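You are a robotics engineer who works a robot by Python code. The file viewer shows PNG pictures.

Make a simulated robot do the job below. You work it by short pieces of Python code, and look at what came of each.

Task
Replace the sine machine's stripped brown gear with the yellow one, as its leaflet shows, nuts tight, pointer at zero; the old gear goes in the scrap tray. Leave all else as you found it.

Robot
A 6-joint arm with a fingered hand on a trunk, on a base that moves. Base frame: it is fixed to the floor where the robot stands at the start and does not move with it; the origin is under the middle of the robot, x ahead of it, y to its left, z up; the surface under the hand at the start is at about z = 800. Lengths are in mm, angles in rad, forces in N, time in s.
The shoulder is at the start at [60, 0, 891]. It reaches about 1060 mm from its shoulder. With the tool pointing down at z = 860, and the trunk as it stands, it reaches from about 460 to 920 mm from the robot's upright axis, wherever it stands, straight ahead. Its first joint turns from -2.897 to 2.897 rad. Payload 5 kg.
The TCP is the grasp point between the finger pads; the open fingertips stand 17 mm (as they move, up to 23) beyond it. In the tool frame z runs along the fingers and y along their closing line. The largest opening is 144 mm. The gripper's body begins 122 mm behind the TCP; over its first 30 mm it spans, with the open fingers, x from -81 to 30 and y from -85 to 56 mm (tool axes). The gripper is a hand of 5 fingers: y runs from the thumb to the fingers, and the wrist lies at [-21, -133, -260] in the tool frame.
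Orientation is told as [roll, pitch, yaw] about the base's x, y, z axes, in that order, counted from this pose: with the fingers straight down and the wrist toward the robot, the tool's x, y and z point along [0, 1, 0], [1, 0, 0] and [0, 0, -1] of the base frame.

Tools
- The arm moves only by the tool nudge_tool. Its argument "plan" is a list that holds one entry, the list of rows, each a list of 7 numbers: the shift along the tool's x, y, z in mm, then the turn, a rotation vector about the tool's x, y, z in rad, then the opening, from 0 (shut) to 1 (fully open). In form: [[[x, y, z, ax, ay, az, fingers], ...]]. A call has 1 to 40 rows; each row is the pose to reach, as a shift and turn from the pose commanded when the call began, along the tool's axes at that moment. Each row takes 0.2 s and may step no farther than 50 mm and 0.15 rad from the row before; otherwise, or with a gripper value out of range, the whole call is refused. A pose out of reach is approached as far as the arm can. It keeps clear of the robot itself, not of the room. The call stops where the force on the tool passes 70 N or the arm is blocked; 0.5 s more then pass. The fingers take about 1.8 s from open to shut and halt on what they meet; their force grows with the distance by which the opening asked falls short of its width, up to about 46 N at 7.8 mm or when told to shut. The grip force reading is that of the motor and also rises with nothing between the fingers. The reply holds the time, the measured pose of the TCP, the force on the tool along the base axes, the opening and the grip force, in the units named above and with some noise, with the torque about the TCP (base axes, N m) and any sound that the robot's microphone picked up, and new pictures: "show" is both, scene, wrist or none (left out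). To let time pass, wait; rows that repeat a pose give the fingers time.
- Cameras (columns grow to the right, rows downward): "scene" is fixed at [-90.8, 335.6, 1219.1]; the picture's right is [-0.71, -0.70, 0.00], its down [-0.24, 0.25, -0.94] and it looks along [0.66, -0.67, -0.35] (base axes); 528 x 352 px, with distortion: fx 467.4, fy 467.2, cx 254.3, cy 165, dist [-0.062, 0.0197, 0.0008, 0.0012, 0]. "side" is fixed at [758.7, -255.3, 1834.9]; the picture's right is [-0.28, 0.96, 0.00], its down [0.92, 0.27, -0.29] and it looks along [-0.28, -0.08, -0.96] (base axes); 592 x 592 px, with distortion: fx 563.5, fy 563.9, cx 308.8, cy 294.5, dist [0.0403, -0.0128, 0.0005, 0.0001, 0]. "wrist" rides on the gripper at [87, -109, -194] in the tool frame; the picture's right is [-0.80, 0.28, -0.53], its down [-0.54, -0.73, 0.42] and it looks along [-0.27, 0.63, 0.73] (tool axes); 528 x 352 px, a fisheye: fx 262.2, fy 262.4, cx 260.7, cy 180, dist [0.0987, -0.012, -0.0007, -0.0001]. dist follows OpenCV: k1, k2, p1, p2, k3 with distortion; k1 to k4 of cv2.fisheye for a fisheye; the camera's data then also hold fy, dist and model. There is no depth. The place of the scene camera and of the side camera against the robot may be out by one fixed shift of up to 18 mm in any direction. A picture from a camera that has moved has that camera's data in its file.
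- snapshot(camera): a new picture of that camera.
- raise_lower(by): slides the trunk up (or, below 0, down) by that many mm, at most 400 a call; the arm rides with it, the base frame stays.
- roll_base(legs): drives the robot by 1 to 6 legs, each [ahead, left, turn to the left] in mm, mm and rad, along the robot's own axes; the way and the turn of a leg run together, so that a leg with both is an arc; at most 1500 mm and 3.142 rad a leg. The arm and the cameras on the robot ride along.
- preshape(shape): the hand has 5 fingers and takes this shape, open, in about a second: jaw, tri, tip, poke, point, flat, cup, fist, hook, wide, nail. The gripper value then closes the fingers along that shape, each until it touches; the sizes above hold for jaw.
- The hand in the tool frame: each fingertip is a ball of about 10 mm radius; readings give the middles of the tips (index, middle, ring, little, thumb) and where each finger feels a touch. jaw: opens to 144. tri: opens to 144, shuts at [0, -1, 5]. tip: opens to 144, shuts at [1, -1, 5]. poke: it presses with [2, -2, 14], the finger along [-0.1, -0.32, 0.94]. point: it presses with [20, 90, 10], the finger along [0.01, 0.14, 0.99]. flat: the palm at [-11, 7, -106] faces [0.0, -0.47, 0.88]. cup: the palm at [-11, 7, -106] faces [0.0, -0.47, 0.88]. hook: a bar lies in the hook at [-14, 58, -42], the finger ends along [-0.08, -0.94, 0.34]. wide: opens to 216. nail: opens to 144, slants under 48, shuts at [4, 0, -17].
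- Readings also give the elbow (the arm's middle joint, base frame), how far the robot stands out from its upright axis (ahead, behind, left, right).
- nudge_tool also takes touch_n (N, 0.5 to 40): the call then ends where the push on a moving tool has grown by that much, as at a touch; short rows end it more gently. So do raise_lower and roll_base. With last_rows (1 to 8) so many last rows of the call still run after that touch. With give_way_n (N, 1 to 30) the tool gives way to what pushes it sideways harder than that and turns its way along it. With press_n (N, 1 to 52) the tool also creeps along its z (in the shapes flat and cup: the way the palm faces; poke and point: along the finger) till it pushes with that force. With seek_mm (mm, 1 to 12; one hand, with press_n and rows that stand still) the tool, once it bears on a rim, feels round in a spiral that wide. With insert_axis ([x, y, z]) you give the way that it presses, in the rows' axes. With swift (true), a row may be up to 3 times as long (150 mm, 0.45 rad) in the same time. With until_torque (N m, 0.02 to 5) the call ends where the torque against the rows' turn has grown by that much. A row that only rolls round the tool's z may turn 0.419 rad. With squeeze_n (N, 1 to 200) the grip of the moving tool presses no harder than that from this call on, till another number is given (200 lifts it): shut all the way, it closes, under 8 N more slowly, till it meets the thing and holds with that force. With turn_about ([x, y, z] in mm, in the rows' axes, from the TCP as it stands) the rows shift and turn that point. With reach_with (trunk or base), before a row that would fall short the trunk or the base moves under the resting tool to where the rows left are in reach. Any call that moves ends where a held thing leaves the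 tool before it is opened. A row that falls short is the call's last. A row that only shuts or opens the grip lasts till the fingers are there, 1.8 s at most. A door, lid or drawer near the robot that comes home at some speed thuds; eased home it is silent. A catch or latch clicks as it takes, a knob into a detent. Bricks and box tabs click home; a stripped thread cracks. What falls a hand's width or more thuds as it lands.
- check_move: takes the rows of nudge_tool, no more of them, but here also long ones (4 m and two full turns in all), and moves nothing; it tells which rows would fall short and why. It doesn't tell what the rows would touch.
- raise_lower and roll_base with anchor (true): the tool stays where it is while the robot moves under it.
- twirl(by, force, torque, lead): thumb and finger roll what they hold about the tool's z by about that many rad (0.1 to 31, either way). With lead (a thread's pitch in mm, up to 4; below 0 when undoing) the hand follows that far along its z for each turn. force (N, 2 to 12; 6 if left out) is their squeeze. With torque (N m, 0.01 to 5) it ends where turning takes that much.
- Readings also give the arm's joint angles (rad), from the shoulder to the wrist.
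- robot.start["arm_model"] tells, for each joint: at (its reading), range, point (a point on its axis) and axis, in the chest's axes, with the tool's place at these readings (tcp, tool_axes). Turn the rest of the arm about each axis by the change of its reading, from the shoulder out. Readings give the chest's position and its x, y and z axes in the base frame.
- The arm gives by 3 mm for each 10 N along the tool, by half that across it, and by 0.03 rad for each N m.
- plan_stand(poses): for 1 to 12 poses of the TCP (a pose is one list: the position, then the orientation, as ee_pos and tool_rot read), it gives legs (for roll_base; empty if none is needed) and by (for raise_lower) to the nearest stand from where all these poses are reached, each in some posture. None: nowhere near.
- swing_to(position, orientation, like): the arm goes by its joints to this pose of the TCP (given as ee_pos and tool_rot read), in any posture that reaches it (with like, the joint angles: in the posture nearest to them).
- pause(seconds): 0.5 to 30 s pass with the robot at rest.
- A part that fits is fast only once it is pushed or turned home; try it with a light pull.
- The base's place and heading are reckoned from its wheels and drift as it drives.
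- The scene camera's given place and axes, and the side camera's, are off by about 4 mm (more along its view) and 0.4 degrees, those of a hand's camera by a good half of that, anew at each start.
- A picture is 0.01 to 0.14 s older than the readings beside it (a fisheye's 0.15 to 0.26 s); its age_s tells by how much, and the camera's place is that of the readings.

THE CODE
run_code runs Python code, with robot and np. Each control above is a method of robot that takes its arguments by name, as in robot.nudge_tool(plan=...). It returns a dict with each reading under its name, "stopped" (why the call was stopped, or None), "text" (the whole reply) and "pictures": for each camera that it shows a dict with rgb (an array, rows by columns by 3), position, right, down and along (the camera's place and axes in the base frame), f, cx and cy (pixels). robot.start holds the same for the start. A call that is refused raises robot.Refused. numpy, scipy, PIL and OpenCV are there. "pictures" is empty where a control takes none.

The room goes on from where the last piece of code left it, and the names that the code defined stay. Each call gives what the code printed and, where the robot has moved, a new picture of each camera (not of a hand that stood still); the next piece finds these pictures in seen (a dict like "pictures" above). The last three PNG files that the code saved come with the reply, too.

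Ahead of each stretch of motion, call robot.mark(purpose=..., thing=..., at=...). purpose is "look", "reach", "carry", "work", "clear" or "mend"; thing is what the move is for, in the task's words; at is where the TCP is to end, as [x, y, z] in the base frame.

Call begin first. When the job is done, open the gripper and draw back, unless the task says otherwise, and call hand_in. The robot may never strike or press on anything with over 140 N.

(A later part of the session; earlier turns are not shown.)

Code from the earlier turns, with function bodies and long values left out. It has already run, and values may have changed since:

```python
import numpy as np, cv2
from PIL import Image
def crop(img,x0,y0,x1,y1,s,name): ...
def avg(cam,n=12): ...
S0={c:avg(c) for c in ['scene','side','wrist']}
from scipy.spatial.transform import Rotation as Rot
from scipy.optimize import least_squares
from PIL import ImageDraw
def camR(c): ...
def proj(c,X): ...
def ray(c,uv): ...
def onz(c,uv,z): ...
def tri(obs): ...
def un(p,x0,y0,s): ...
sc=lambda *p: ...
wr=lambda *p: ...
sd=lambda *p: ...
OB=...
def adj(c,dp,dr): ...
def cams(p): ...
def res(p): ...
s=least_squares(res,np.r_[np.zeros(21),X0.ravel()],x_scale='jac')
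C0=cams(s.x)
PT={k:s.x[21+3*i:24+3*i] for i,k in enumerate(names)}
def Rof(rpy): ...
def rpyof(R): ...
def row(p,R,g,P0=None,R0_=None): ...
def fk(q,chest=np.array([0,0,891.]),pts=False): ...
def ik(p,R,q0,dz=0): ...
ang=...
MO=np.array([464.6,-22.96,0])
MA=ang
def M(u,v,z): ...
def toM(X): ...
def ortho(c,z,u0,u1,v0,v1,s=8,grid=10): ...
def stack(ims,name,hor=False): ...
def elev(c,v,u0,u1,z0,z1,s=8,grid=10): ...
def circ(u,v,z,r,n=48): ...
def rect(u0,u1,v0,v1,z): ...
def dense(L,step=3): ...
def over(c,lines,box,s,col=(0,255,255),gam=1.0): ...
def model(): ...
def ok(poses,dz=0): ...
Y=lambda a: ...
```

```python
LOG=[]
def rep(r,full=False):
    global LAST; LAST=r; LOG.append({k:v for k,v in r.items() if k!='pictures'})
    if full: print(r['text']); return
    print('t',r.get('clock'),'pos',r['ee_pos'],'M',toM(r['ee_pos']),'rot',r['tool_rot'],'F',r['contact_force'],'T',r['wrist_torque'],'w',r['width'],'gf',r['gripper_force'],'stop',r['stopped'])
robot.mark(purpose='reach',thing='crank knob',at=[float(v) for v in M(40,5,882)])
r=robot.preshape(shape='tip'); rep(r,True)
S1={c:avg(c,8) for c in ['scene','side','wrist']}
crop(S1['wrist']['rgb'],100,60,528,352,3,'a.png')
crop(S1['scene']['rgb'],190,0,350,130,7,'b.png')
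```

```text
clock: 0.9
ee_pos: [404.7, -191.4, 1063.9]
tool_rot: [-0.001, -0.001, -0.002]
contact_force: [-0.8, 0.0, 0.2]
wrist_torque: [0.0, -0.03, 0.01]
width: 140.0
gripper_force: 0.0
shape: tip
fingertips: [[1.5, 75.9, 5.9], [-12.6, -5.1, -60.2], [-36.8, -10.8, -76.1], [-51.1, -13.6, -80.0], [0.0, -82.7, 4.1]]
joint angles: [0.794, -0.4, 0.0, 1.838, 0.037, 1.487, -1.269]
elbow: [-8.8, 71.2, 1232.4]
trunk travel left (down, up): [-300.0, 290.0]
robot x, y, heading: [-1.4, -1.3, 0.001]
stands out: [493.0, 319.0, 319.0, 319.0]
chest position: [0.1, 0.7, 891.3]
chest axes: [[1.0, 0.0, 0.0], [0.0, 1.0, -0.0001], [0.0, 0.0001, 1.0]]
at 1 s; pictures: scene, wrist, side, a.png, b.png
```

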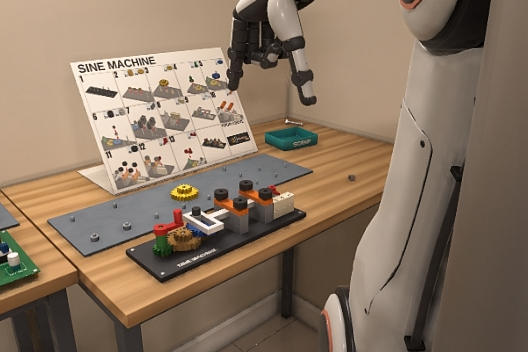

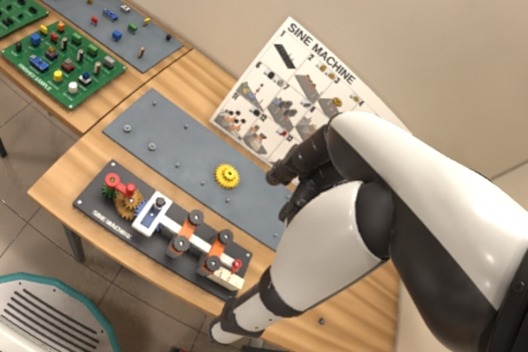

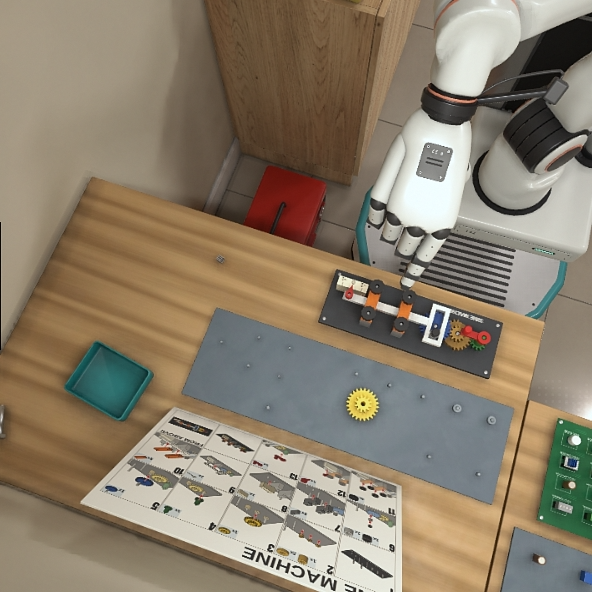

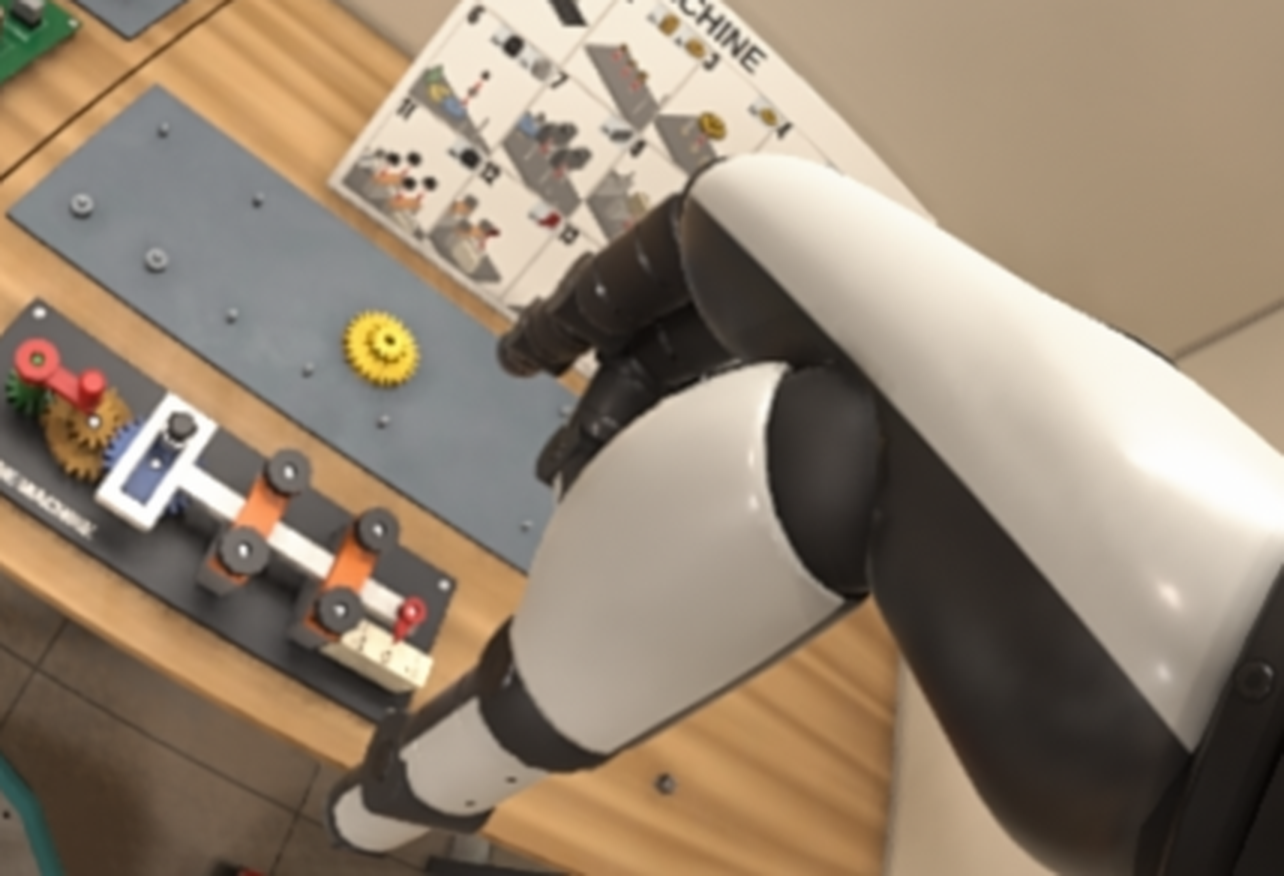

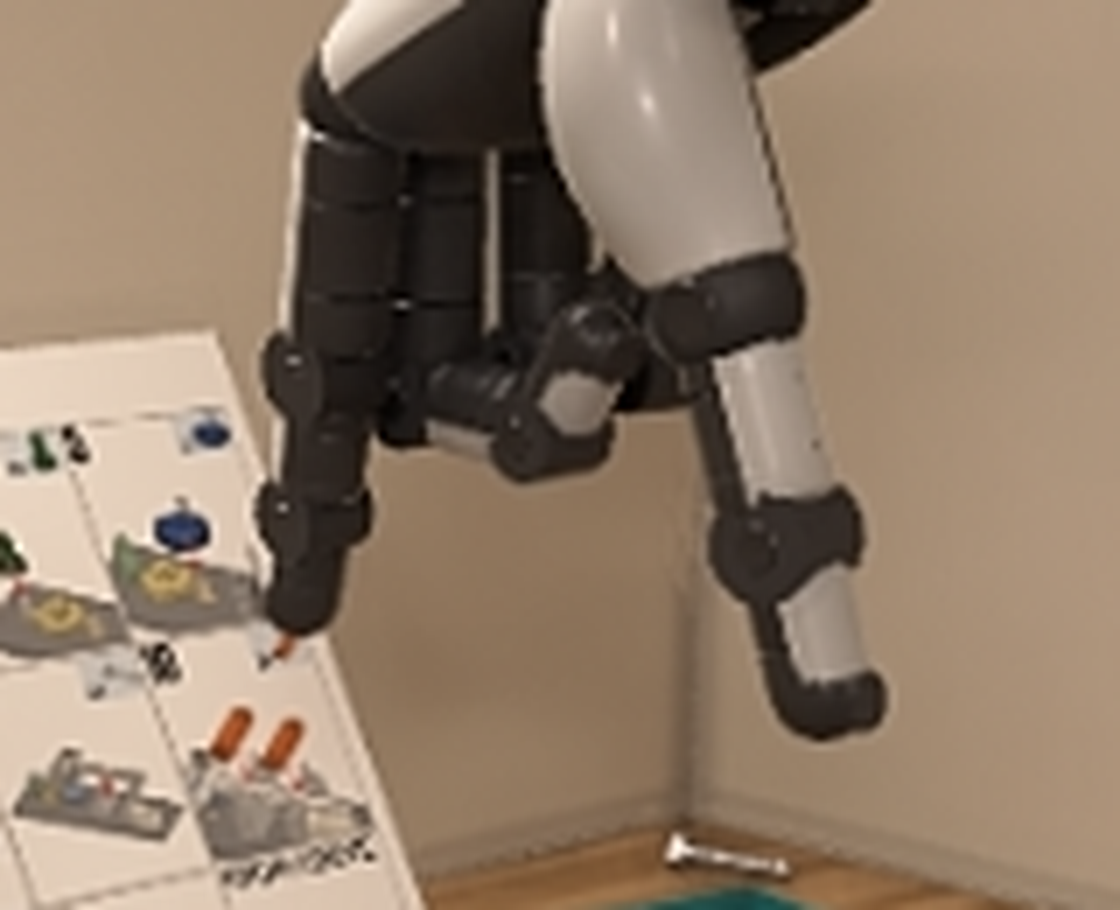

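```python
from scipy.spatial.transform import Slerp
GR=1.0
def cur(): return np.array(LAST['ee_pos'],float),Rof(LAST['tool_rot'])
def path(wps,v=28.,w=0.11,blend=25.,gv=0.12,nmin=1,ease=True):
    """wps: list of (pos,R,grip); smooth rows from the present pose through them"""
    P0,Rr=cur(); Ps=[P0]+[np.array(p[0],float) for p in wps]; Rs=[Rr]+[p[1] for p in wps]; Gs=[GR]+[p[2] for p in wps]
    T=[0]
    for i in range(len(wps)):
        T.append(T[-1]+max(np.linalg.norm(Ps[i+1]-Ps[i])/v,Rot.from_matrix(Rs[i].T@Rs[i+1]).magnitude()/w,abs(Gs[i+1]-Gs[i])/gv,1e-3))
    T=np.array(T); Ps=np.array(Ps); sl=Slerp(T,Rot.from_matrix(np.array(Rs)))
    def pos(t):
        for i in range(1,len(T)-1):
            a=Ps[i]-Ps[i-1];b=Ps[i+1]-Ps[i];va=a/(T[i]-T[i-1]);vb=b/(T[i+1]-T[i])
            h=min(blend/max(np.linalg.norm(va),np.linalg.norm(vb),1e-6),(T[i]-T[i-1])/2,(T[i+1]-T[i])/2)
            if abs(t-T[i])<h:
                s=(t-T[i]+h)/(2*h); return (1-s)**2*(Ps[i]-va*h)+2*s*(1-s)*Ps[i]+s*s*(Ps[i]+vb*h)
        return np.array([np.interp(t,T,Ps[:,k]) for k in range(3)])
    n=max(nmin,int(np.ceil(T[-1]+(2 if ease and T[-1]>1 else 0))))
    wts=np.ones(n)
    if ease and n>=3: wts[0]=wts[-1]=0.35
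    if ease and n>=5: wts[1]=wts[-2]=0.75
    ts=np.minimum(np.cumsum(wts)/wts.sum()*T[-1],T[-1])
    return [row(pos(t),sl(t).as_matrix(),float(np.clip(np.interp(t,T,Gs),0,1)),P0,Rr) for t in ts]
def run(rows,check=True,**kw):
    global GR
    if check:
        c=robot.check_move(plan=[rows])
        if 'every row' not in c['text']: print('CHECK',c['text'][:400]); raise RuntimeError('out of reach')
    r=robot.nudge_tool(plan=[rows],**kw); GR=rows[-1][6]; rep(r)
    extra=[l for l in r['text'].split('\n') if l.split(':')[0] not in ('clock','ee_pos','tool_rot','contact_force','wrist_torque','width','gripper_force','shape','fingertips','joint angles','elbow','trunk travel left (down, up)','robot x, y, heading','stands out','chest position','chest axes')]
    print('   tips',r['fingertips'][0],r['fingertips'][4],extra)
    return r
def go(wps,v=28.,w=0.11,blend=25.,nmin=1,hold=0,ease=True,**kw):
    rows=path(wps,v,w,blend,nmin=nmin,ease=ease); rows+=[rows[-1]]*hold
    return run(rows,**kw)
def shots(n=8,cams=('scene','side','wrist')):
    d={c:avg(c,n if c=='wrist' else 3) for c in cams}; d['P'],d['R']=cur(); d['tips']=np.array(LAST['fingertips']); return d
S1['P'],S1['R']=cur(); S1['tips']=np.array(LAST['fingertips'])
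S0['P'],S0['R']=np.array(robot.start['ee_pos']),Rof(robot.start['tool_rot']); S0['tips']=np.array(robot.start['fingertips'])
go([(M(40,5,925),Y(0.9),0.25)])
print(LAST['text'])
S2=shots(12)
```

```text
t 3.6 pos [466.9, -64.6, 925.5] M [ 41.48   4.27 925.5 ] rot [0.002, 0.001, 0.9] F [-0.5, 0.1, -0.4] T [0.01, 0.02, -0.02] w 33.3 gf 0.2 stop None
   tips [0.4, 20.0, 4.4] [0.4, -21.0, 3.1] ["joints allow a turn about the tool's z of: [0.873, -0.873]"]
clock: 3.6
ee_pos: [466.9, -64.6, 925.5]
tool_rot: [0.002, 0.001, 0.9]
contact_force: [-0.5, 0.1, -0.4]
wrist_torque: [0.01, 0.02, -0.02]
width: 33.3
gripper_force: 0.2
shape: tip
fingertips: [[0.4, 20.0, 4.4], [-12.7, -4.4, -67.0], [-35.9, -9.9, -79.6], [-51.5, -12.2, -88.8], [0.4, -21.0, 3.1]]
joint angles: [0.492, -0.171, 0.0, 1.984, 0.227, 1.513, -2.018]
elbow: [40.8, 8.1, 1245.8]
joints allow a turn about the tool's z of: [0.873, -0.873]
trunk travel left (down, up): [-300.0, 290.0]
robot x, y, heading: [-1.4, -1.3, 0.001]
stands out: [556.0, 319.0, 319.0, 319.0]
chest position: [0.5, 0.7, 891.3]
chest axes: [[1.0, 0.0, -0.0004], [0.0, 1.0, -0.0001], [0.0004, 0.0001, 1.0]]
at 4 s; pictures: scene, wrist, side
```

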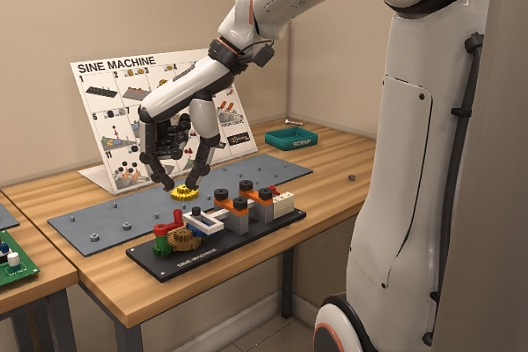

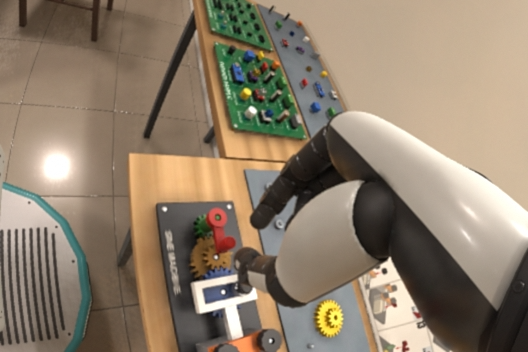

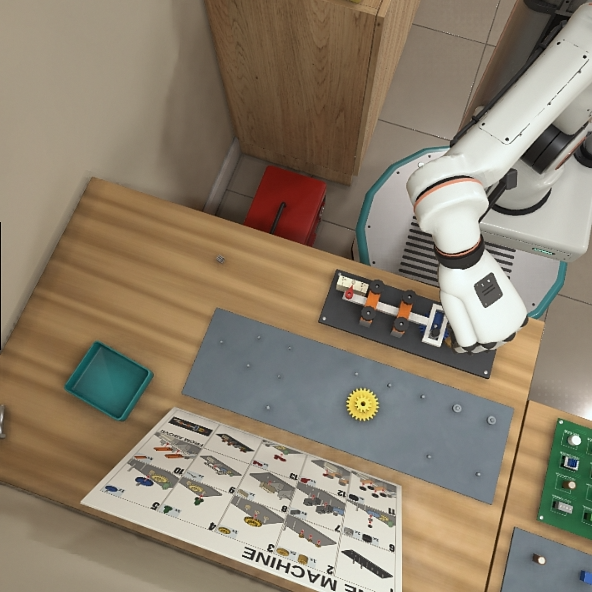

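```python
pS=s.x[:21].copy()
def fixedcam(S,name,p=None):
    p=pS if p is None else p
    return adj(S[name],p[0:3]+p[3:6],p[6:9]) if name=='scene' else adj(S[name],p[0:3]+p[9:12],p[12:15])
def ball(c,X,r=10):
    d=np.array(X)-c['position'];d/=np.linalg.norm(d);a=np.cross(d,[0,0,1]);a/=np.linalg.norm(a);b=np.cross(d,a);t=np.linspace(0,2*np.pi,33)
    return X+r*(np.outer(np.cos(t),a)+np.outer(np.sin(t),b))
def tipsW(S): return [S['P']+S['R']@S['tips'][i] for i in (0,4)]
c=S2['wrist']; print('cam in tool',S2['R'].T@(c['position']-S2['P']),S0['R'].T@(S0['wrist']['position']-S0['P']),S1['R'].T@(S1['wrist']['position']-S1['P']))
print((camR(c)@S2['R']).round(4).tolist(),(camR(S0['wrist'])@S0['R']).round(4).tolist())
over(c,model()+[ball(c,X) for X in tipsW(S2)],(150,192,350,352),7).save('a.png')
over(c,[],(150,192,350,352),7).save('b.png')
c=fixedcam(S2,'scene'); over(c,[ball(c,X) for X in tipsW(S2)],(130,120,240,215),12,gam=0.6).save('c.png')
```

```text
cam in tool [  86.77 -108.19 -194.42] [  85.2  -109.2  -196.11] [  85.18 -109.48 -196.09]
[[-0.7967, 0.2825, -0.5343], [-0.5421, -0.725, 0.4249], [-0.2673, 0.6282, 0.7307]] [[-0.7966, 0.284, -0.5336], [-0.542, -0.7264, 0.4226], [-0.2676, 0.6258, 0.7326]]
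at 4 s; pictures: a.png, b.png, c.png
```

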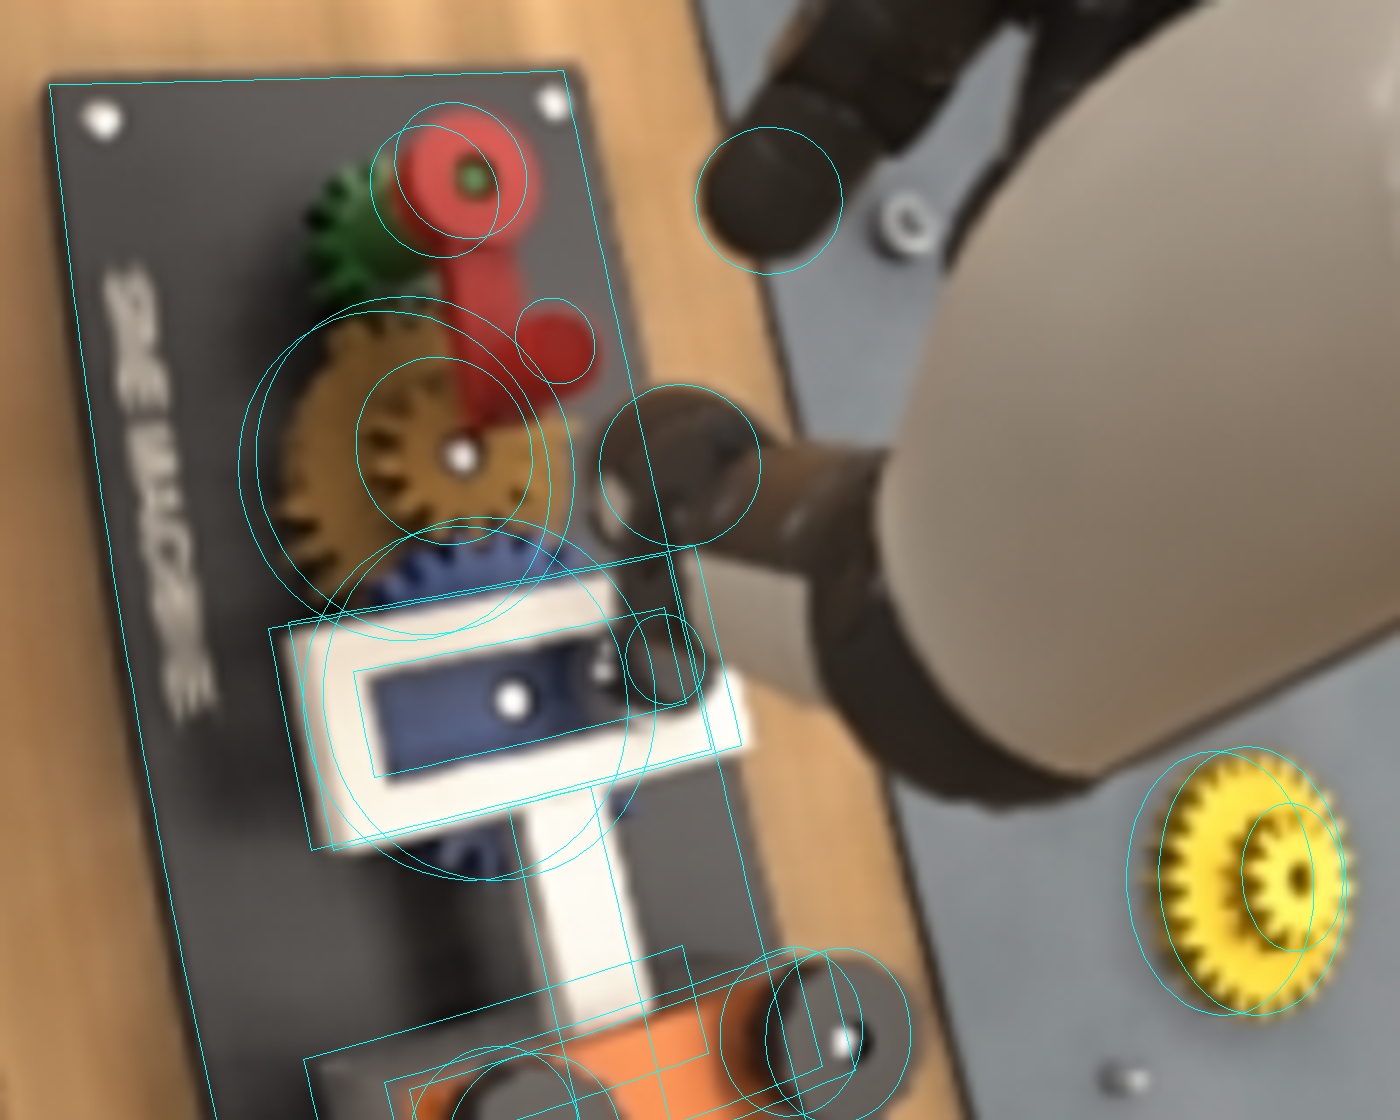

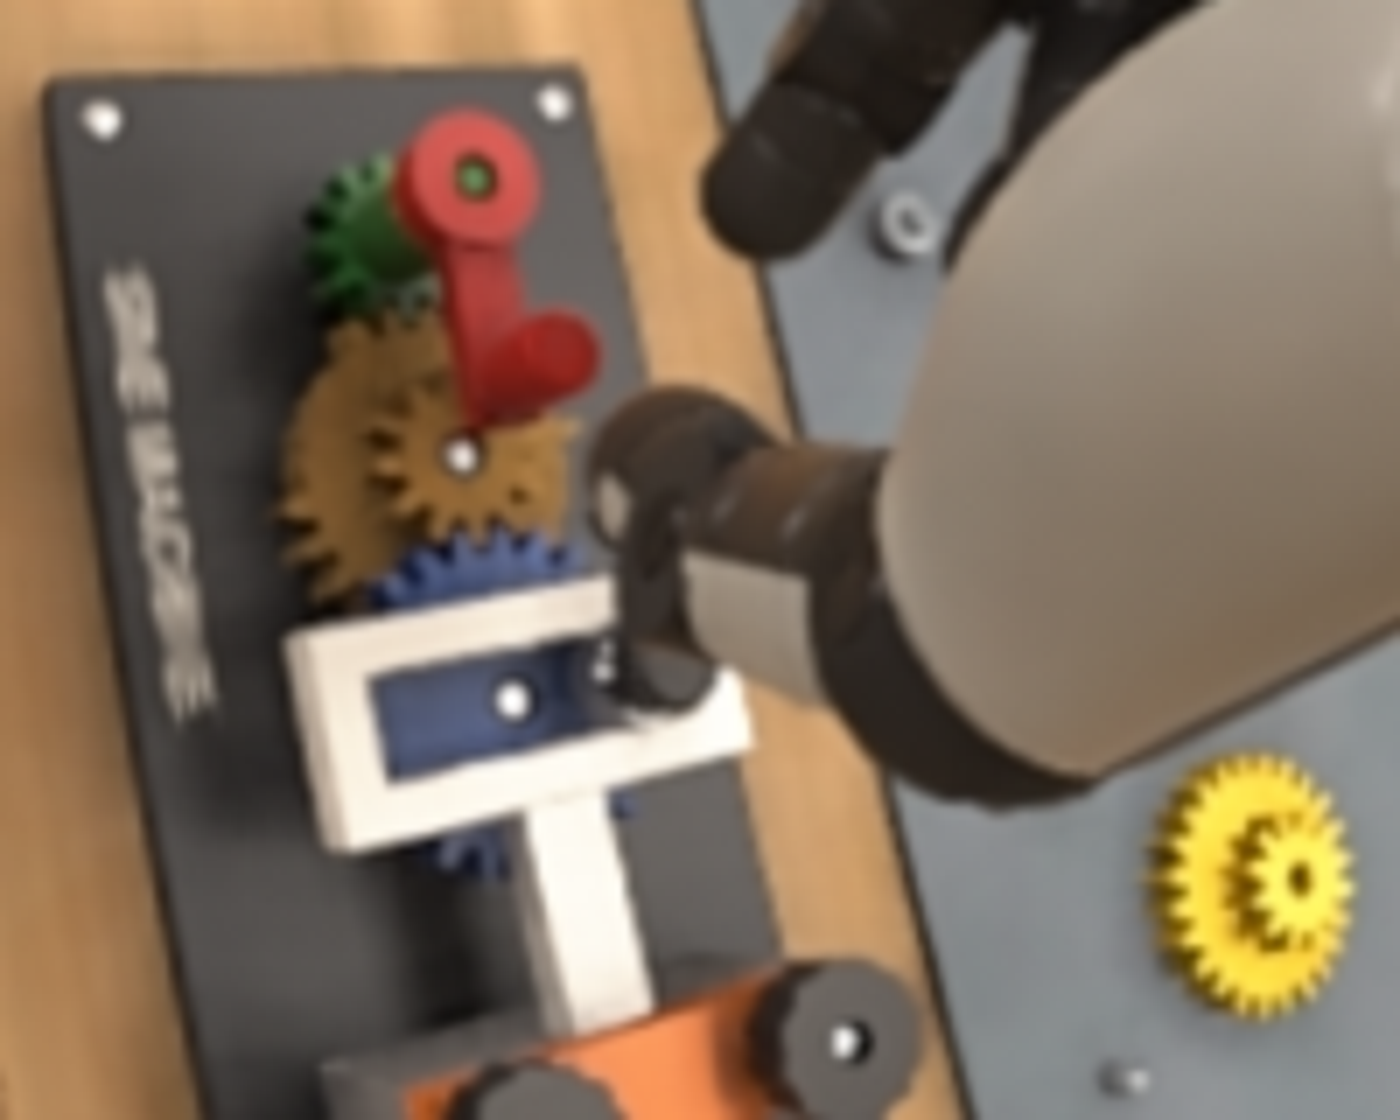

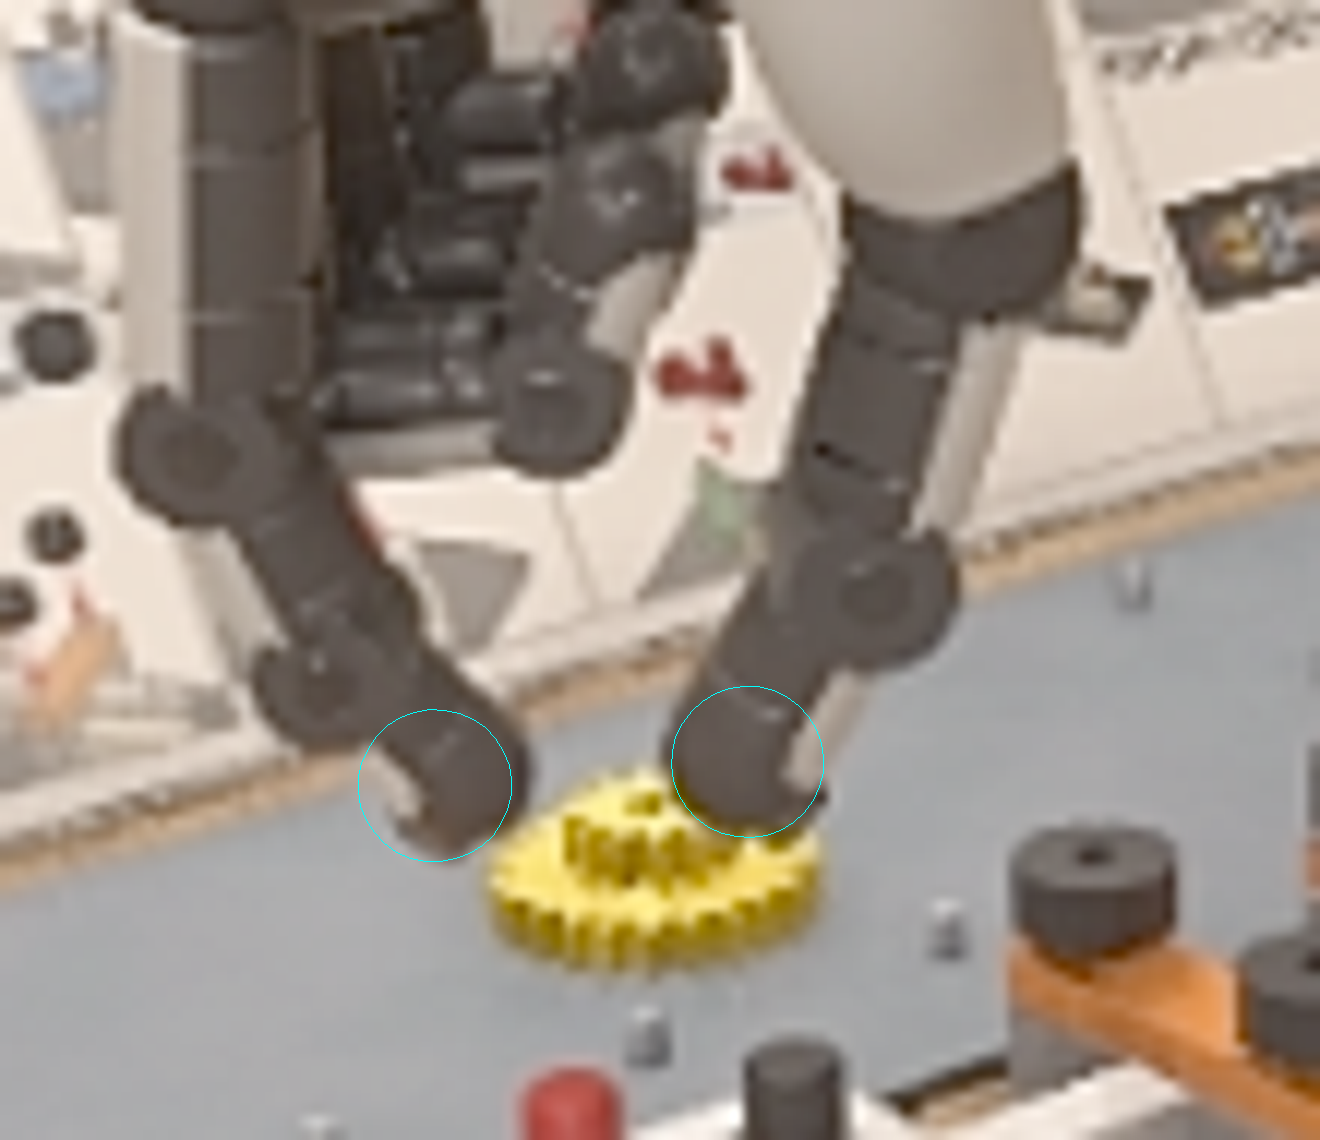

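```python
w2=lambda *p:un(p,150,192,7)
VIEWS={'scene':S0['scene'],'side':S0['side'],'wrist':S0['wrist'],'w2':S2['wrist']}
OB['scrFL']['w2']=w2(554,102);OB['scrNL']['w2']=w2(102,119);OB['axle2']['w2']=w2(462,456);OB['axle3']['w2']=w2(512,701)
OB['yellow']['w2']=w2(1299,879);OB['peg4']['w2']=w2(1137,1078);OB['knob']['w2']=w2(557,354);OB['crankhub']['w2']=w2(475,177);OB['nutFL']['w2']=w2(848,1042)
OB['nutFL']['wrist']=wr(820,401);OB['nutNL']['wrist']=wr(727,558);OB['nutFR']['wrist']=wr(999,519);OB['nutNR']['wrist']=wr(923,678)
def camW(c,p,dp=np.zeros(3)):
    R=camR(c); return adj(c,R.T@p[15:18]+dp,R.T@p[18:21])
def BA():
    global pS,PT,C0,MO,MA
    names=list(OB); wv=[k for k in VIEWS if k[0]=='w']; n0=21+3*len(wv)
    def cams(p):
        C=dict(scene=fixedcam(VIEWS,'scene',p),side=fixedcam(VIEWS,'side',p))
        for i,k in enumerate(wv): C[k]=camW(VIEWS[k],p,p[21+3*i:24+3*i])
        return C
    def res(p):
        C=cams(p); X=p[n0:].reshape(-1,3); r=[]
        for c in C:
            I=[i for i,k in enumerate(names) if c in OB[k]]
            r+=list(((proj(C[c],X[I])-np.array([OB[names[i]][c] for i in I]))/0.25).ravel())
        r+=list(p[0:3]/9)+list(p[3:6]/2.5)+list(p[6:9]/0.004)+list(p[9:12]/2.5)+list(p[12:15]/0.004)+list(p[15:18]/1.5)+list(p[18:21]/0.0025)+list(p[21:n0]/0.4)
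        for g in (['scrFL','scrNL','scrFR','scrNR'],['nutFL','nutNL','nutFR','nutNR'],['peg3','peg4','peg5']):
            z=np.array([X[names.index(k),2] for k in g]); r+=list((z-z.mean())/0.1)
        return np.array(r)
    X0=np.array([PT[k] if k in PT else tri([(VIEWS[c],uv) for c,uv in OB[k].items()])[0] for k in names])
    s=least_squares(res,np.r_[pS,np.zeros(n0-21),X0.ravel()],x_scale='jac',loss='soft_l1',f_scale=2)
    pS=s.x[:21].copy(); C0=cams(s.x); sg=np.sqrt(np.diag(np.linalg.inv(s.jac.T@s.jac)))
    PT={k:s.x[n0+3*i:n0+3+3*i] for i,k in enumerate(names)}
    print('cost',s.cost,'shift',pS[:3],'wrist',pS[15:18],pS[18:21]*1000,'dp',s.x[21:n0],'sig',sg[n0:n0+3])
BA()
MO=np.r_[PT['crankhub'][:2],0]
for k in PT: print(k,PT[k],toM(PT[k]))
```

```text
cost 433.300394369459 shift [ -1.3    0.97 -10.28] wrist [ 0.94 -1.8   1.33] [ 0.25 -0.32 -0.57] dp [ 0.06 -0.17  0.01 -0.06  0.16  0.01] sig [1.06 0.96 2.2 ]
scrFL [514.61   4.47 814.31] [-29.26  45.59 814.31]
scrNL [423.34   8.74 814.3 ] [-29.2  -45.78 814.3 ]
scrFR [ 500.42 -300.36  814.3 ] [275.9   45.83 814.3 ]
scrNR [ 408.67 -295.03  814.28] [274.92 -46.06 814.28]
nutFL [ 486.65 -166.62  873.18] [142.96  25.75 873.18]
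nutNL [ 435.54 -164.42  873.19] [143.18 -25.4  873.19]
nutFR [ 484.21 -226.49  873.18] [202.88  26.15 873.18]
nutNR [ 432.92 -224.13  873.18] [202.95 -25.2  873.18]
crankhub [467.69 -22.6  863.66] [  0.     0.   863.66]
knob [466.26 -55.49 880.75] [ 32.92   0.13 880.75]
axle2 [465.87 -63.06 838.68] [ 40.5    0.1  838.68]
axle3 [ 463.93 -103.86  839.05] [ 81.35   0.09 839.05]
cap [ 481.42 -104.94  863.17] [ 81.6   17.61 863.17]
yellow [ 632.13 -192.8   830.17] [162.23 172.3  830.17]
ptr [ 456.24 -267.6   860.41] [245.27   0.15 860.41]
peg3 [588.73 -94.25 818.16] [ 65.84 124.29 818.16]
peg4 [ 586.13 -156.17  818.17] [127.82 124.63 818.17]
peg5 [ 583.01 -216.76  818.16] [188.49 124.37 818.16]
at 4 s; pictures: none, as the robot has not moved
```

```python
OB['peg5']['w2']=OB['peg4'].pop('w2')
BA(); MO=np.r_[PT['crankhub'][:2],0]
for k in PT: print(k,PT[k],toM(PT[k]),{c:(proj(C0[c],PT[k])[0]-OB[k][c]).round(1).tolist() for c in OB[k]})
c=C0['w2']; over(c,model()+[ball(c,X) for X in tipsW(S2)],(150,192,350,352),7).save('a.png')
c=fixedcam(S2,'scene'); a=over(c,[ball(c,X) for X in tipsW(S2)],(145,160,210,200),12,gam=0.6)
c=fixedcam(S1,'scene'); b=over(c,[ball(c,X) for X in tipsW(S1)],(220,70,325,115),12,gam=0.6)
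c=fixedcam(S1,'side'); d=over(c,[ball(c,X) for X in tipsW(S1)],(385,255,440,300),10,gam=0.6)
stack([stack([a,d],'t.png',True),b],'b.png')
```

```text
cost 28.00870267420845 shift [-1.81  1.2  -9.46] wrist [ 0.63 -2.05  1.21] [-0.62 -0.02 -0.71] dp [ 0.09 -0.15 -0.04 -0.08  0.15  0.06] sig [1.06 0.96 2.16]
scrFL [514.79   4.73 813.45] [-29.31  45.68 813.45] {'scene': [-0.2, -0.0], 'wrist': [0.1, 0.1], 'side': [0.1, 0.1], 'w2': [-0.2, 0.1]}
scrNL [423.34   8.99 813.44] [-29.24 -45.87 813.44] {'scene': [0.0, -0.0], 'wrist': [0.0, -0.4], 'side': [0.0, 0.1], 'w2': [-0.3, 0.1]}
scrFR [ 500.55 -300.57  813.44] [276.32  45.91 813.44] {'wrist': [-0.1, -0.0], 'side': [-0.1, 0.0]}
scrNR [ 408.71 -295.23  813.42] [275.34 -46.09 813.42] {'scene': [-0.0, -0.3], 'side': [0.1, -0.1]}
nutFL [ 486.77 -166.73  872.45] [143.28  25.81 872.45] {'scene': [0.1, 0.1], 'wrist': [-0.1, 0.2], 'side': [0.0, -0.1], 'w2': [0.3, -0.1]}
nutNL [ 435.57 -164.39  872.46] [143.37 -25.44 872.46] {'scene': [-0.1, 0.3], 'wrist': [0.3, 0.1], 'side': [0.2, -0.1]}
nutFR [ 484.31 -226.54  872.44] [203.14  26.18 872.44] {'scene': [0.1, -0.1], 'wrist': [-0.0, -0.1], 'side': [0.0, 0.0]}
nutNR [ 432.95 -224.19  872.45] [203.23 -25.24 872.45] {'scene': [-0.2, 0.0], 'wrist': [-0.0, -0.1], 'side': [-0.2, -0.3]}
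crankhub [467.77 -22.38 862.96] [  0.     0.   862.96] {'scene': [-0.0, -0.1], 'wrist': [-0.1, -0.2], 'side': [-0.1, 0.1], 'w2': [-0.2, 0.1]}
knob [466.32 -55.33 880.07] [ 32.97   0.11 880.07] {'scene': [0.0, 0.2], 'wrist': [-0.3, 0.6], 'side': [-0.3, -0.2], 'w2': [0.8, -0.3]}
axle2 [465.96 -62.93 837.88] [ 40.59   0.11 837.88] {'scene': [0.0, -0.1], 'wrist': [0.1, -0.1], 'side': [-0.1, 0.1], 'w2': [-0.2, -0.0]}
axle3 [ 463.99 -103.84  838.35] [ 81.54   0.08 838.35] {'wrist': [-0.0, 0.0], 'side': [-0.0, -0.0], 'w2': [0.0, -0.0]}
cap [ 481.5  -104.81  862.42] [ 81.68  17.62 862.42] {'scene': [0.1, -0.2], 'wrist': [-0.2, 0.1], 'side': [-0.1, 0.2]}
yellow [ 632.53 -192.93  829.36] [162.56 172.64 829.36] {'scene': [0.1, -0.1], 'wrist': [-0.1, 0.1], 'side': [0.2, 0.2], 'w2': [0.0, 0.1]}
ptr [ 456.31 -267.75  859.61] [245.63   0.16 859.61] {'scene': [0.2, 0.1], 'wrist': [-0.0, -0.3], 'side': [-0.1, -0.2]}
peg3 [589.02 -94.07 817.03] [ 65.87 124.5  817.03] {'scene': [0.0, 0.1], 'wrist': [0.3, -0.0], 'side': [0.2, -0.0]}
peg4 [ 585.83 -155.14  817.02] [127.02 124.2  817.02] {'scene': [-0.0, 0.0], 'wrist': [0.4, -0.0], 'side': [0.2, -0.1]}
peg5 [ 583.41 -216.89  817.04] [188.82 124.71 817.04] {'scene': [-0.2, 0.0], 'wrist': [0.2, 0.2], 'side': [0.0, 0.1], 'w2': [-0.1, -0.0]}
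at 4 s; pictures: a.png, t.png, b.png
```

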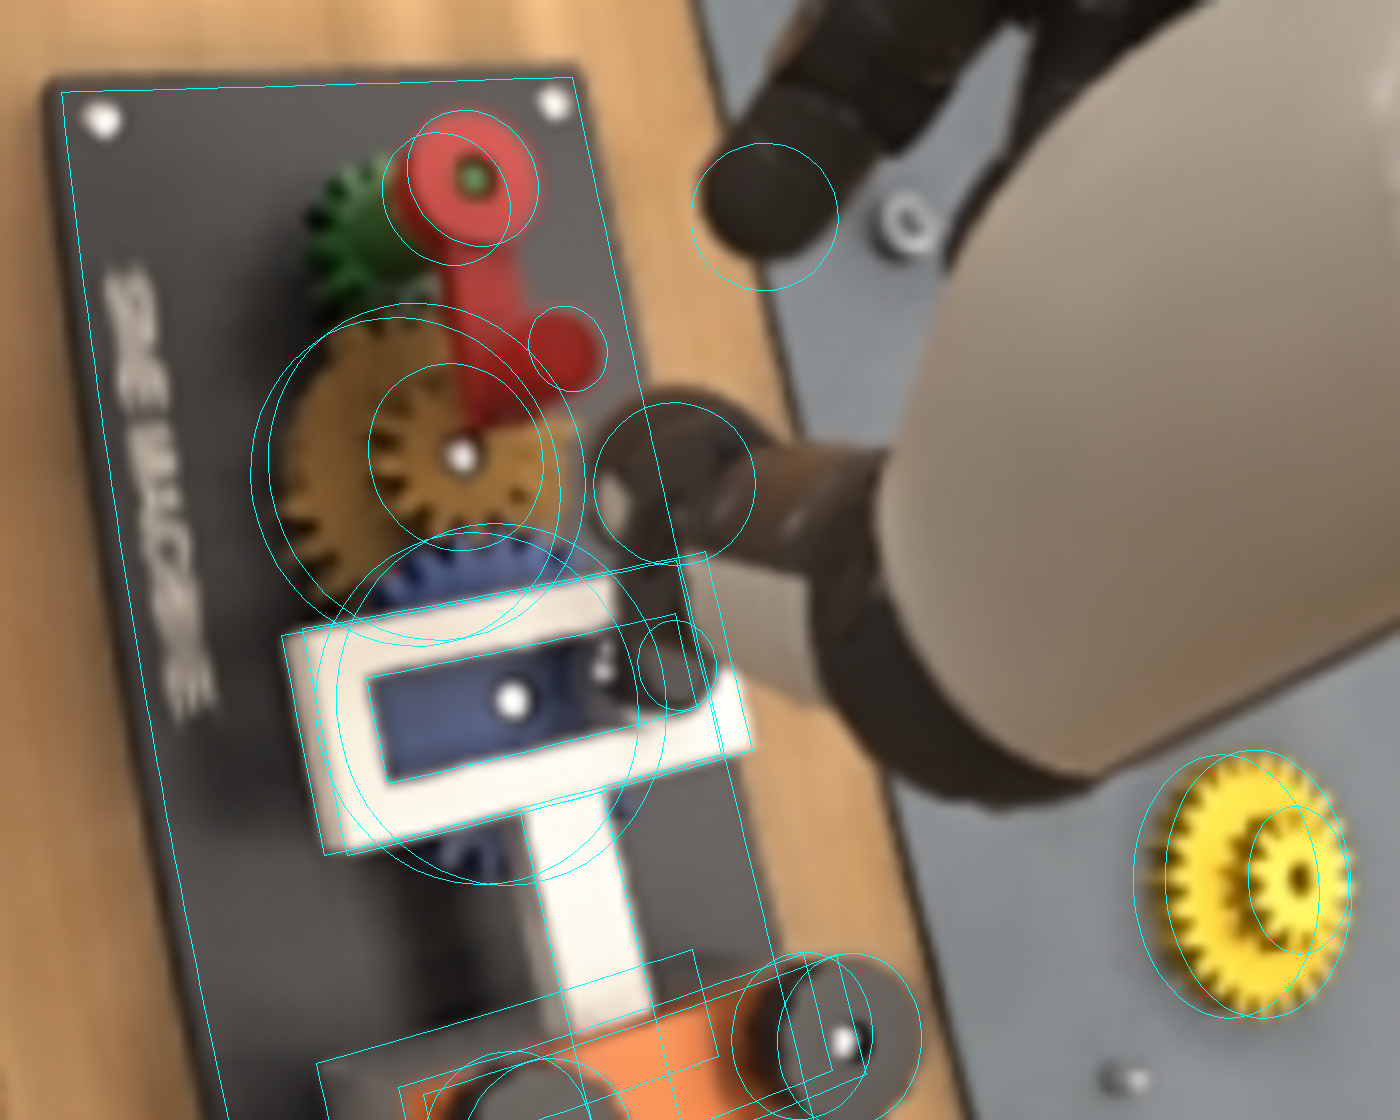

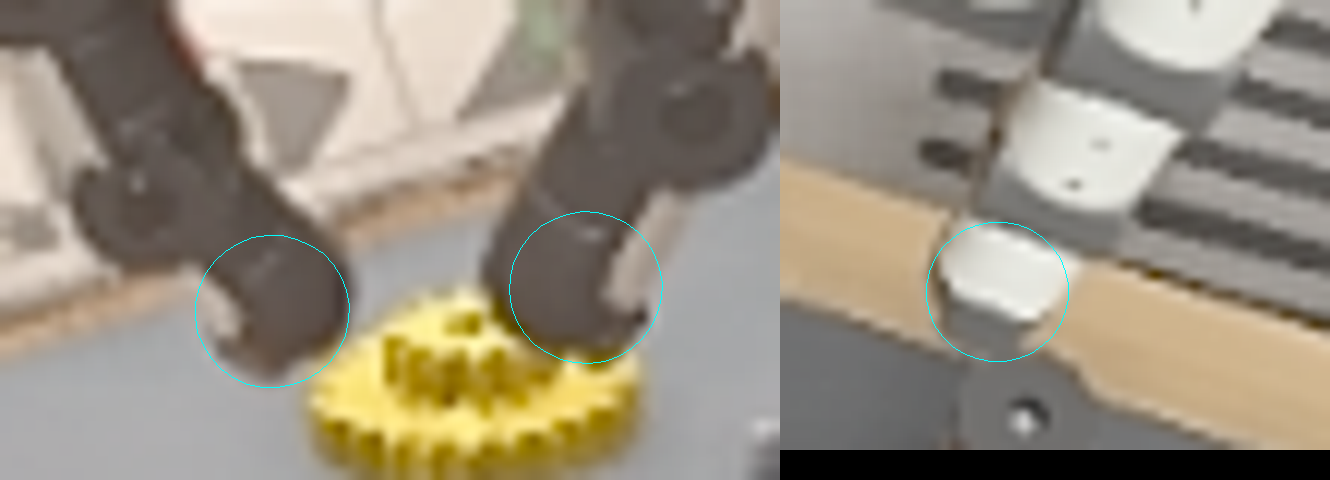

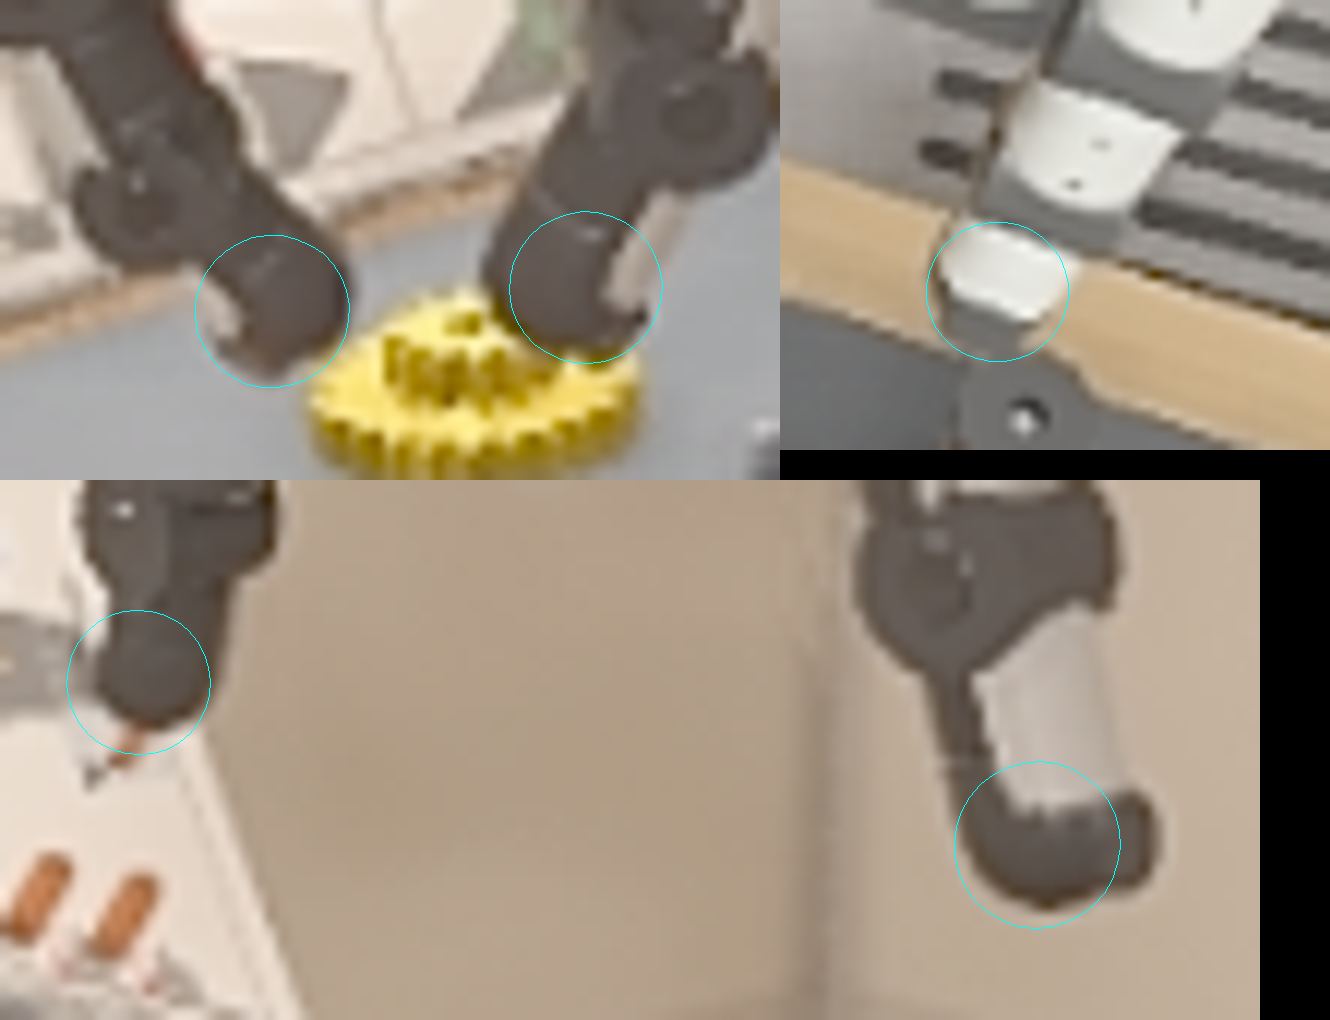

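```python
for L in (robot.start,LOG[0],LOG[1]):
    p,R=fk(np.array(L['joint angles']),np.zeros(3)); ca=np.array(L['chest axes']).T; p=ca@p+L['chest position']
    print('fk-ee',p-L['ee_pos'],1000*Rot.from_matrix(ca@R@Rof(L['tool_rot']).T).as_rotvec())
CT=np.array([86.77,-108.19,-194.42]); CR=camR(S2['wrist'])@S2['R']
def fromtool(S):
    c=dict(S['wrist']); c['position']=S['P']+S['R']@CT; c['right'],c['down'],c['along']=CR@S['R'].T; return c
keep=(pS.copy(),dict(PT),dict(C0))
VIEWS['wrist']=fromtool(S0); BA(); print(PT['crankhub'],PT['nutFL'])
v=dict(S0['wrist']); v['position']=fromtool(S0)['position']; VIEWS['wrist']=v; BA(); print(PT['crankhub'],PT['nutFL'])
VIEWS['wrist']=S0['wrist']; pS,PT,C0=keep
```

```text
fk-ee [-1.03 -0.67  1.9 ] [-0.53  0.46  0.28]
fk-ee [-1.19 -0.66  1.66] [0.98 1.07 0.55]
fk-ee [-0.55  0.78  0.52] [0.33 0.   0.84]
cost 29.199754426373296 shift [  0.55  -0.14 -11.19] wrist [ 2.58 -1.31  2.18] [-1.11  0.38 -1.23] dp [-0.01 -0.25  0.09  0.01  0.25 -0.07] sig [1.1  0.95 2.42]
[469.94 -23.49 863.1 ] [ 488.94 -167.58  872.58]
cost 30.21380708797347 shift [  0.28   0.78 -11.7 ] wrist [ 1.84 -1.93  2.1 ] [ 0.21  0.43 -0.53] dp [ 0.04 -0.24  0.18 -0.04  0.24 -0.16] sig [1.09 0.96 2.39]
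[469.31 -22.35 863.06] [ 488.26 -166.38  872.52]
at 4 s; pictures: none, as the robot has not moved
```

```python
cts=[];crs=[]
for L,S in ((robot.start,S0),(LOG[0],S1),(LOG[1],S2)):
    p,R=fk(np.array(L['joint angles']),np.zeros(3)); ca=np.array(L['chest axes']).T; p=ca@p+L['chest position']; R=ca@R
    cts.append(R.T@(S['wrist']['position']-p)); crs.append(camR(S['wrist'])@R)
CT=np.mean(cts,0); CR=Rot.from_matrix(np.array(crs)).mean().as_matrix(); print(np.array(cts),CT)
def poseof(c):
    R=CR.T@camR(c); R=R.T
    return np.array(c['position'])-R@CT,R
def cur():
    return poseof(robot.snapshot(camera='wrist')['pictures']['wrist'])
def rep(r,full=False):
    global LAST; LAST=r; L={k:v for k,v in r.items() if k!='pictures'}; P,R=cur(); L['P']=P; L['R']=R; LOG.append(L)
    if full: print(r['text'])
    print('t',r.get('clock'),'M',toM(P),'rpy',rpyof(R).round(3).tolist(),'ee-P',r['ee_pos']-P,'F',r['contact_force'],'T',r['wrist_torque'],'w',r['width'],'gf',r['gripper_force'],'stop',r['stopped'])
for S in (S0,S1,S2): S['P'],S['R']=poseof(S['wrist']); print(S['P'],rpyof(S['R']).round(4).tolist())
IDX=np.array([0.4,20,4.4]); Rc=Y(0.9)
def crankpose(th,z=875.5,R=Rc): return M(33*np.cos(np.radians(th)),33*np.sin(np.radians(th)),z)-R@IDX
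robot.mark(purpose='reach',thing='crank knob',at=crankpose(42).tolist())
go([(crankpose(42)+[0,0,15],Rc,0.25),(crankpose(42),Rc,0.25)],v=15,blend=8)
robot.mark(purpose='work',thing='crank',at=crankpose(-118).tolist())
P0,Rr=cur()
rows=[row(crankpose(t),Rc,0.25,P0,Rr) for t in np.linspace(34,-118,20)]
run(rows,touch_n=8)
S3=shots(12)
```

```text
[[  85.79 -108.25 -194.2 ]
 [  86.1  -108.45 -194.23]
 [  85.99 -108.34 -193.91]] [  85.96 -108.34 -194.11]
[ 403.64 -192.01 1065.51] [0.0001, 0.0006, 0.0002]
[ 403.43 -192.02 1065.74] [-0.0008, 0.0002, -0.001]
[466.48 -63.65 925.94] [0.0023, -0.0005, 0.9004]
t 5.3 M [ 41.64   9.64 880.79] rpy [0.003, -0.003, 0.899] ee-P [ 1.47  0.63 -1.79] F [0.1, 0.0, 0.2] T [0.0, -0.01, 0.01] w 33.9 gf 0.1 stop None
   tips [-0.2, 26.8, 6.1] [0.4, -29.2, 3.1] ["joints allow a turn about the tool's z of: [0.873, -0.873]"]
t 9.4 M [ 18.16 -41.94 879.84] rpy [-0.007, -0.001, 0.893] ee-P [ 0.98 -1.46 -1.04] F [6.7, -2.8, -0.8] T [0.0, -0.04, -0.26] w 36.1 gf 0.1 stop stopped in row 18: the force on the tool changed by as much as was asked; the commanded pose now lies on the row's line, as far along as the tool got
   tips [0.7, 29.0, 5.5] [0.4, -29.2, 3.1] ['touch: [[6.8, 32.6, 3.4], -, -, -, -]', "joints allow a turn about the tool's z of: [0.349, -0.873]", "stopped in row 18: the force on the tool changed by as much as was asked; the commanded pose now lies on the row's line, as far along as the tool got"]
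at 9 s; pictures: scene, wrist, side
```

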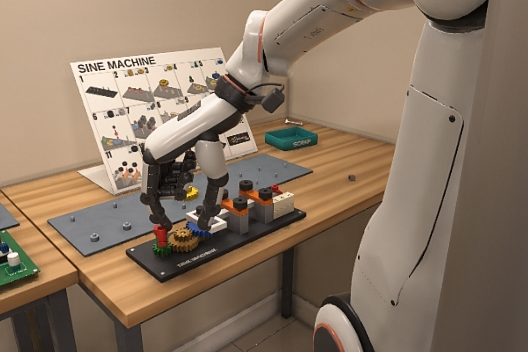

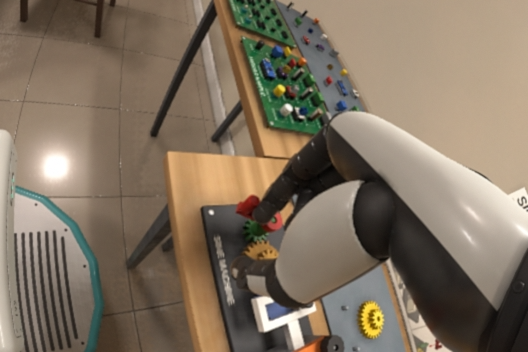

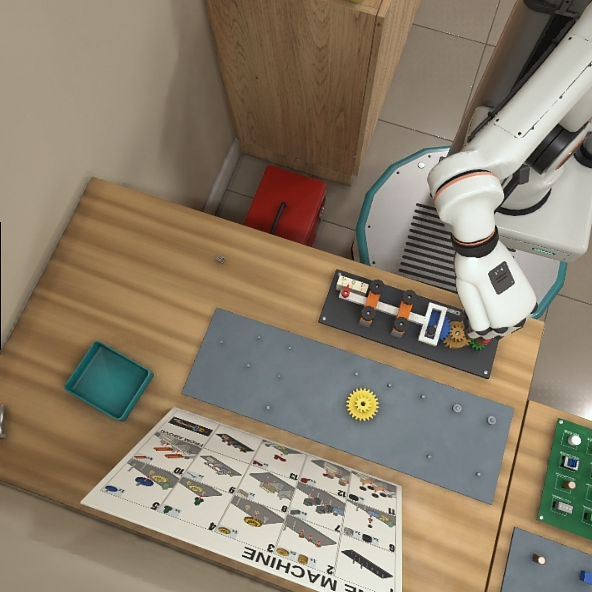

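```python
def WC(S): return camW(S['wrist'],pS)
def tipsW(S): return [S['P']+S['R']@S['tips'][i] for i in (0,4)]
c=WC(S3); over(c,[ball(c,X) for X in tipsW(S3)]+[circ(0,0,880,33),circ(0,0,863,11.5)],(190,180,360,352),6).save('a.png')
c=fixedcam(S3,'scene'); over(c,[ball(c,X) for X in tipsW(S3)]+[circ(0,0,880,33)],(135,190,245,270),12,gam=0.6).save('b.png')
ortho(fixedcam(S3,'side'),848.5,-40,280,-50,50,5).save('c.png')
```

```text
at 9 s; pictures: a.png, b.png, c.png
```

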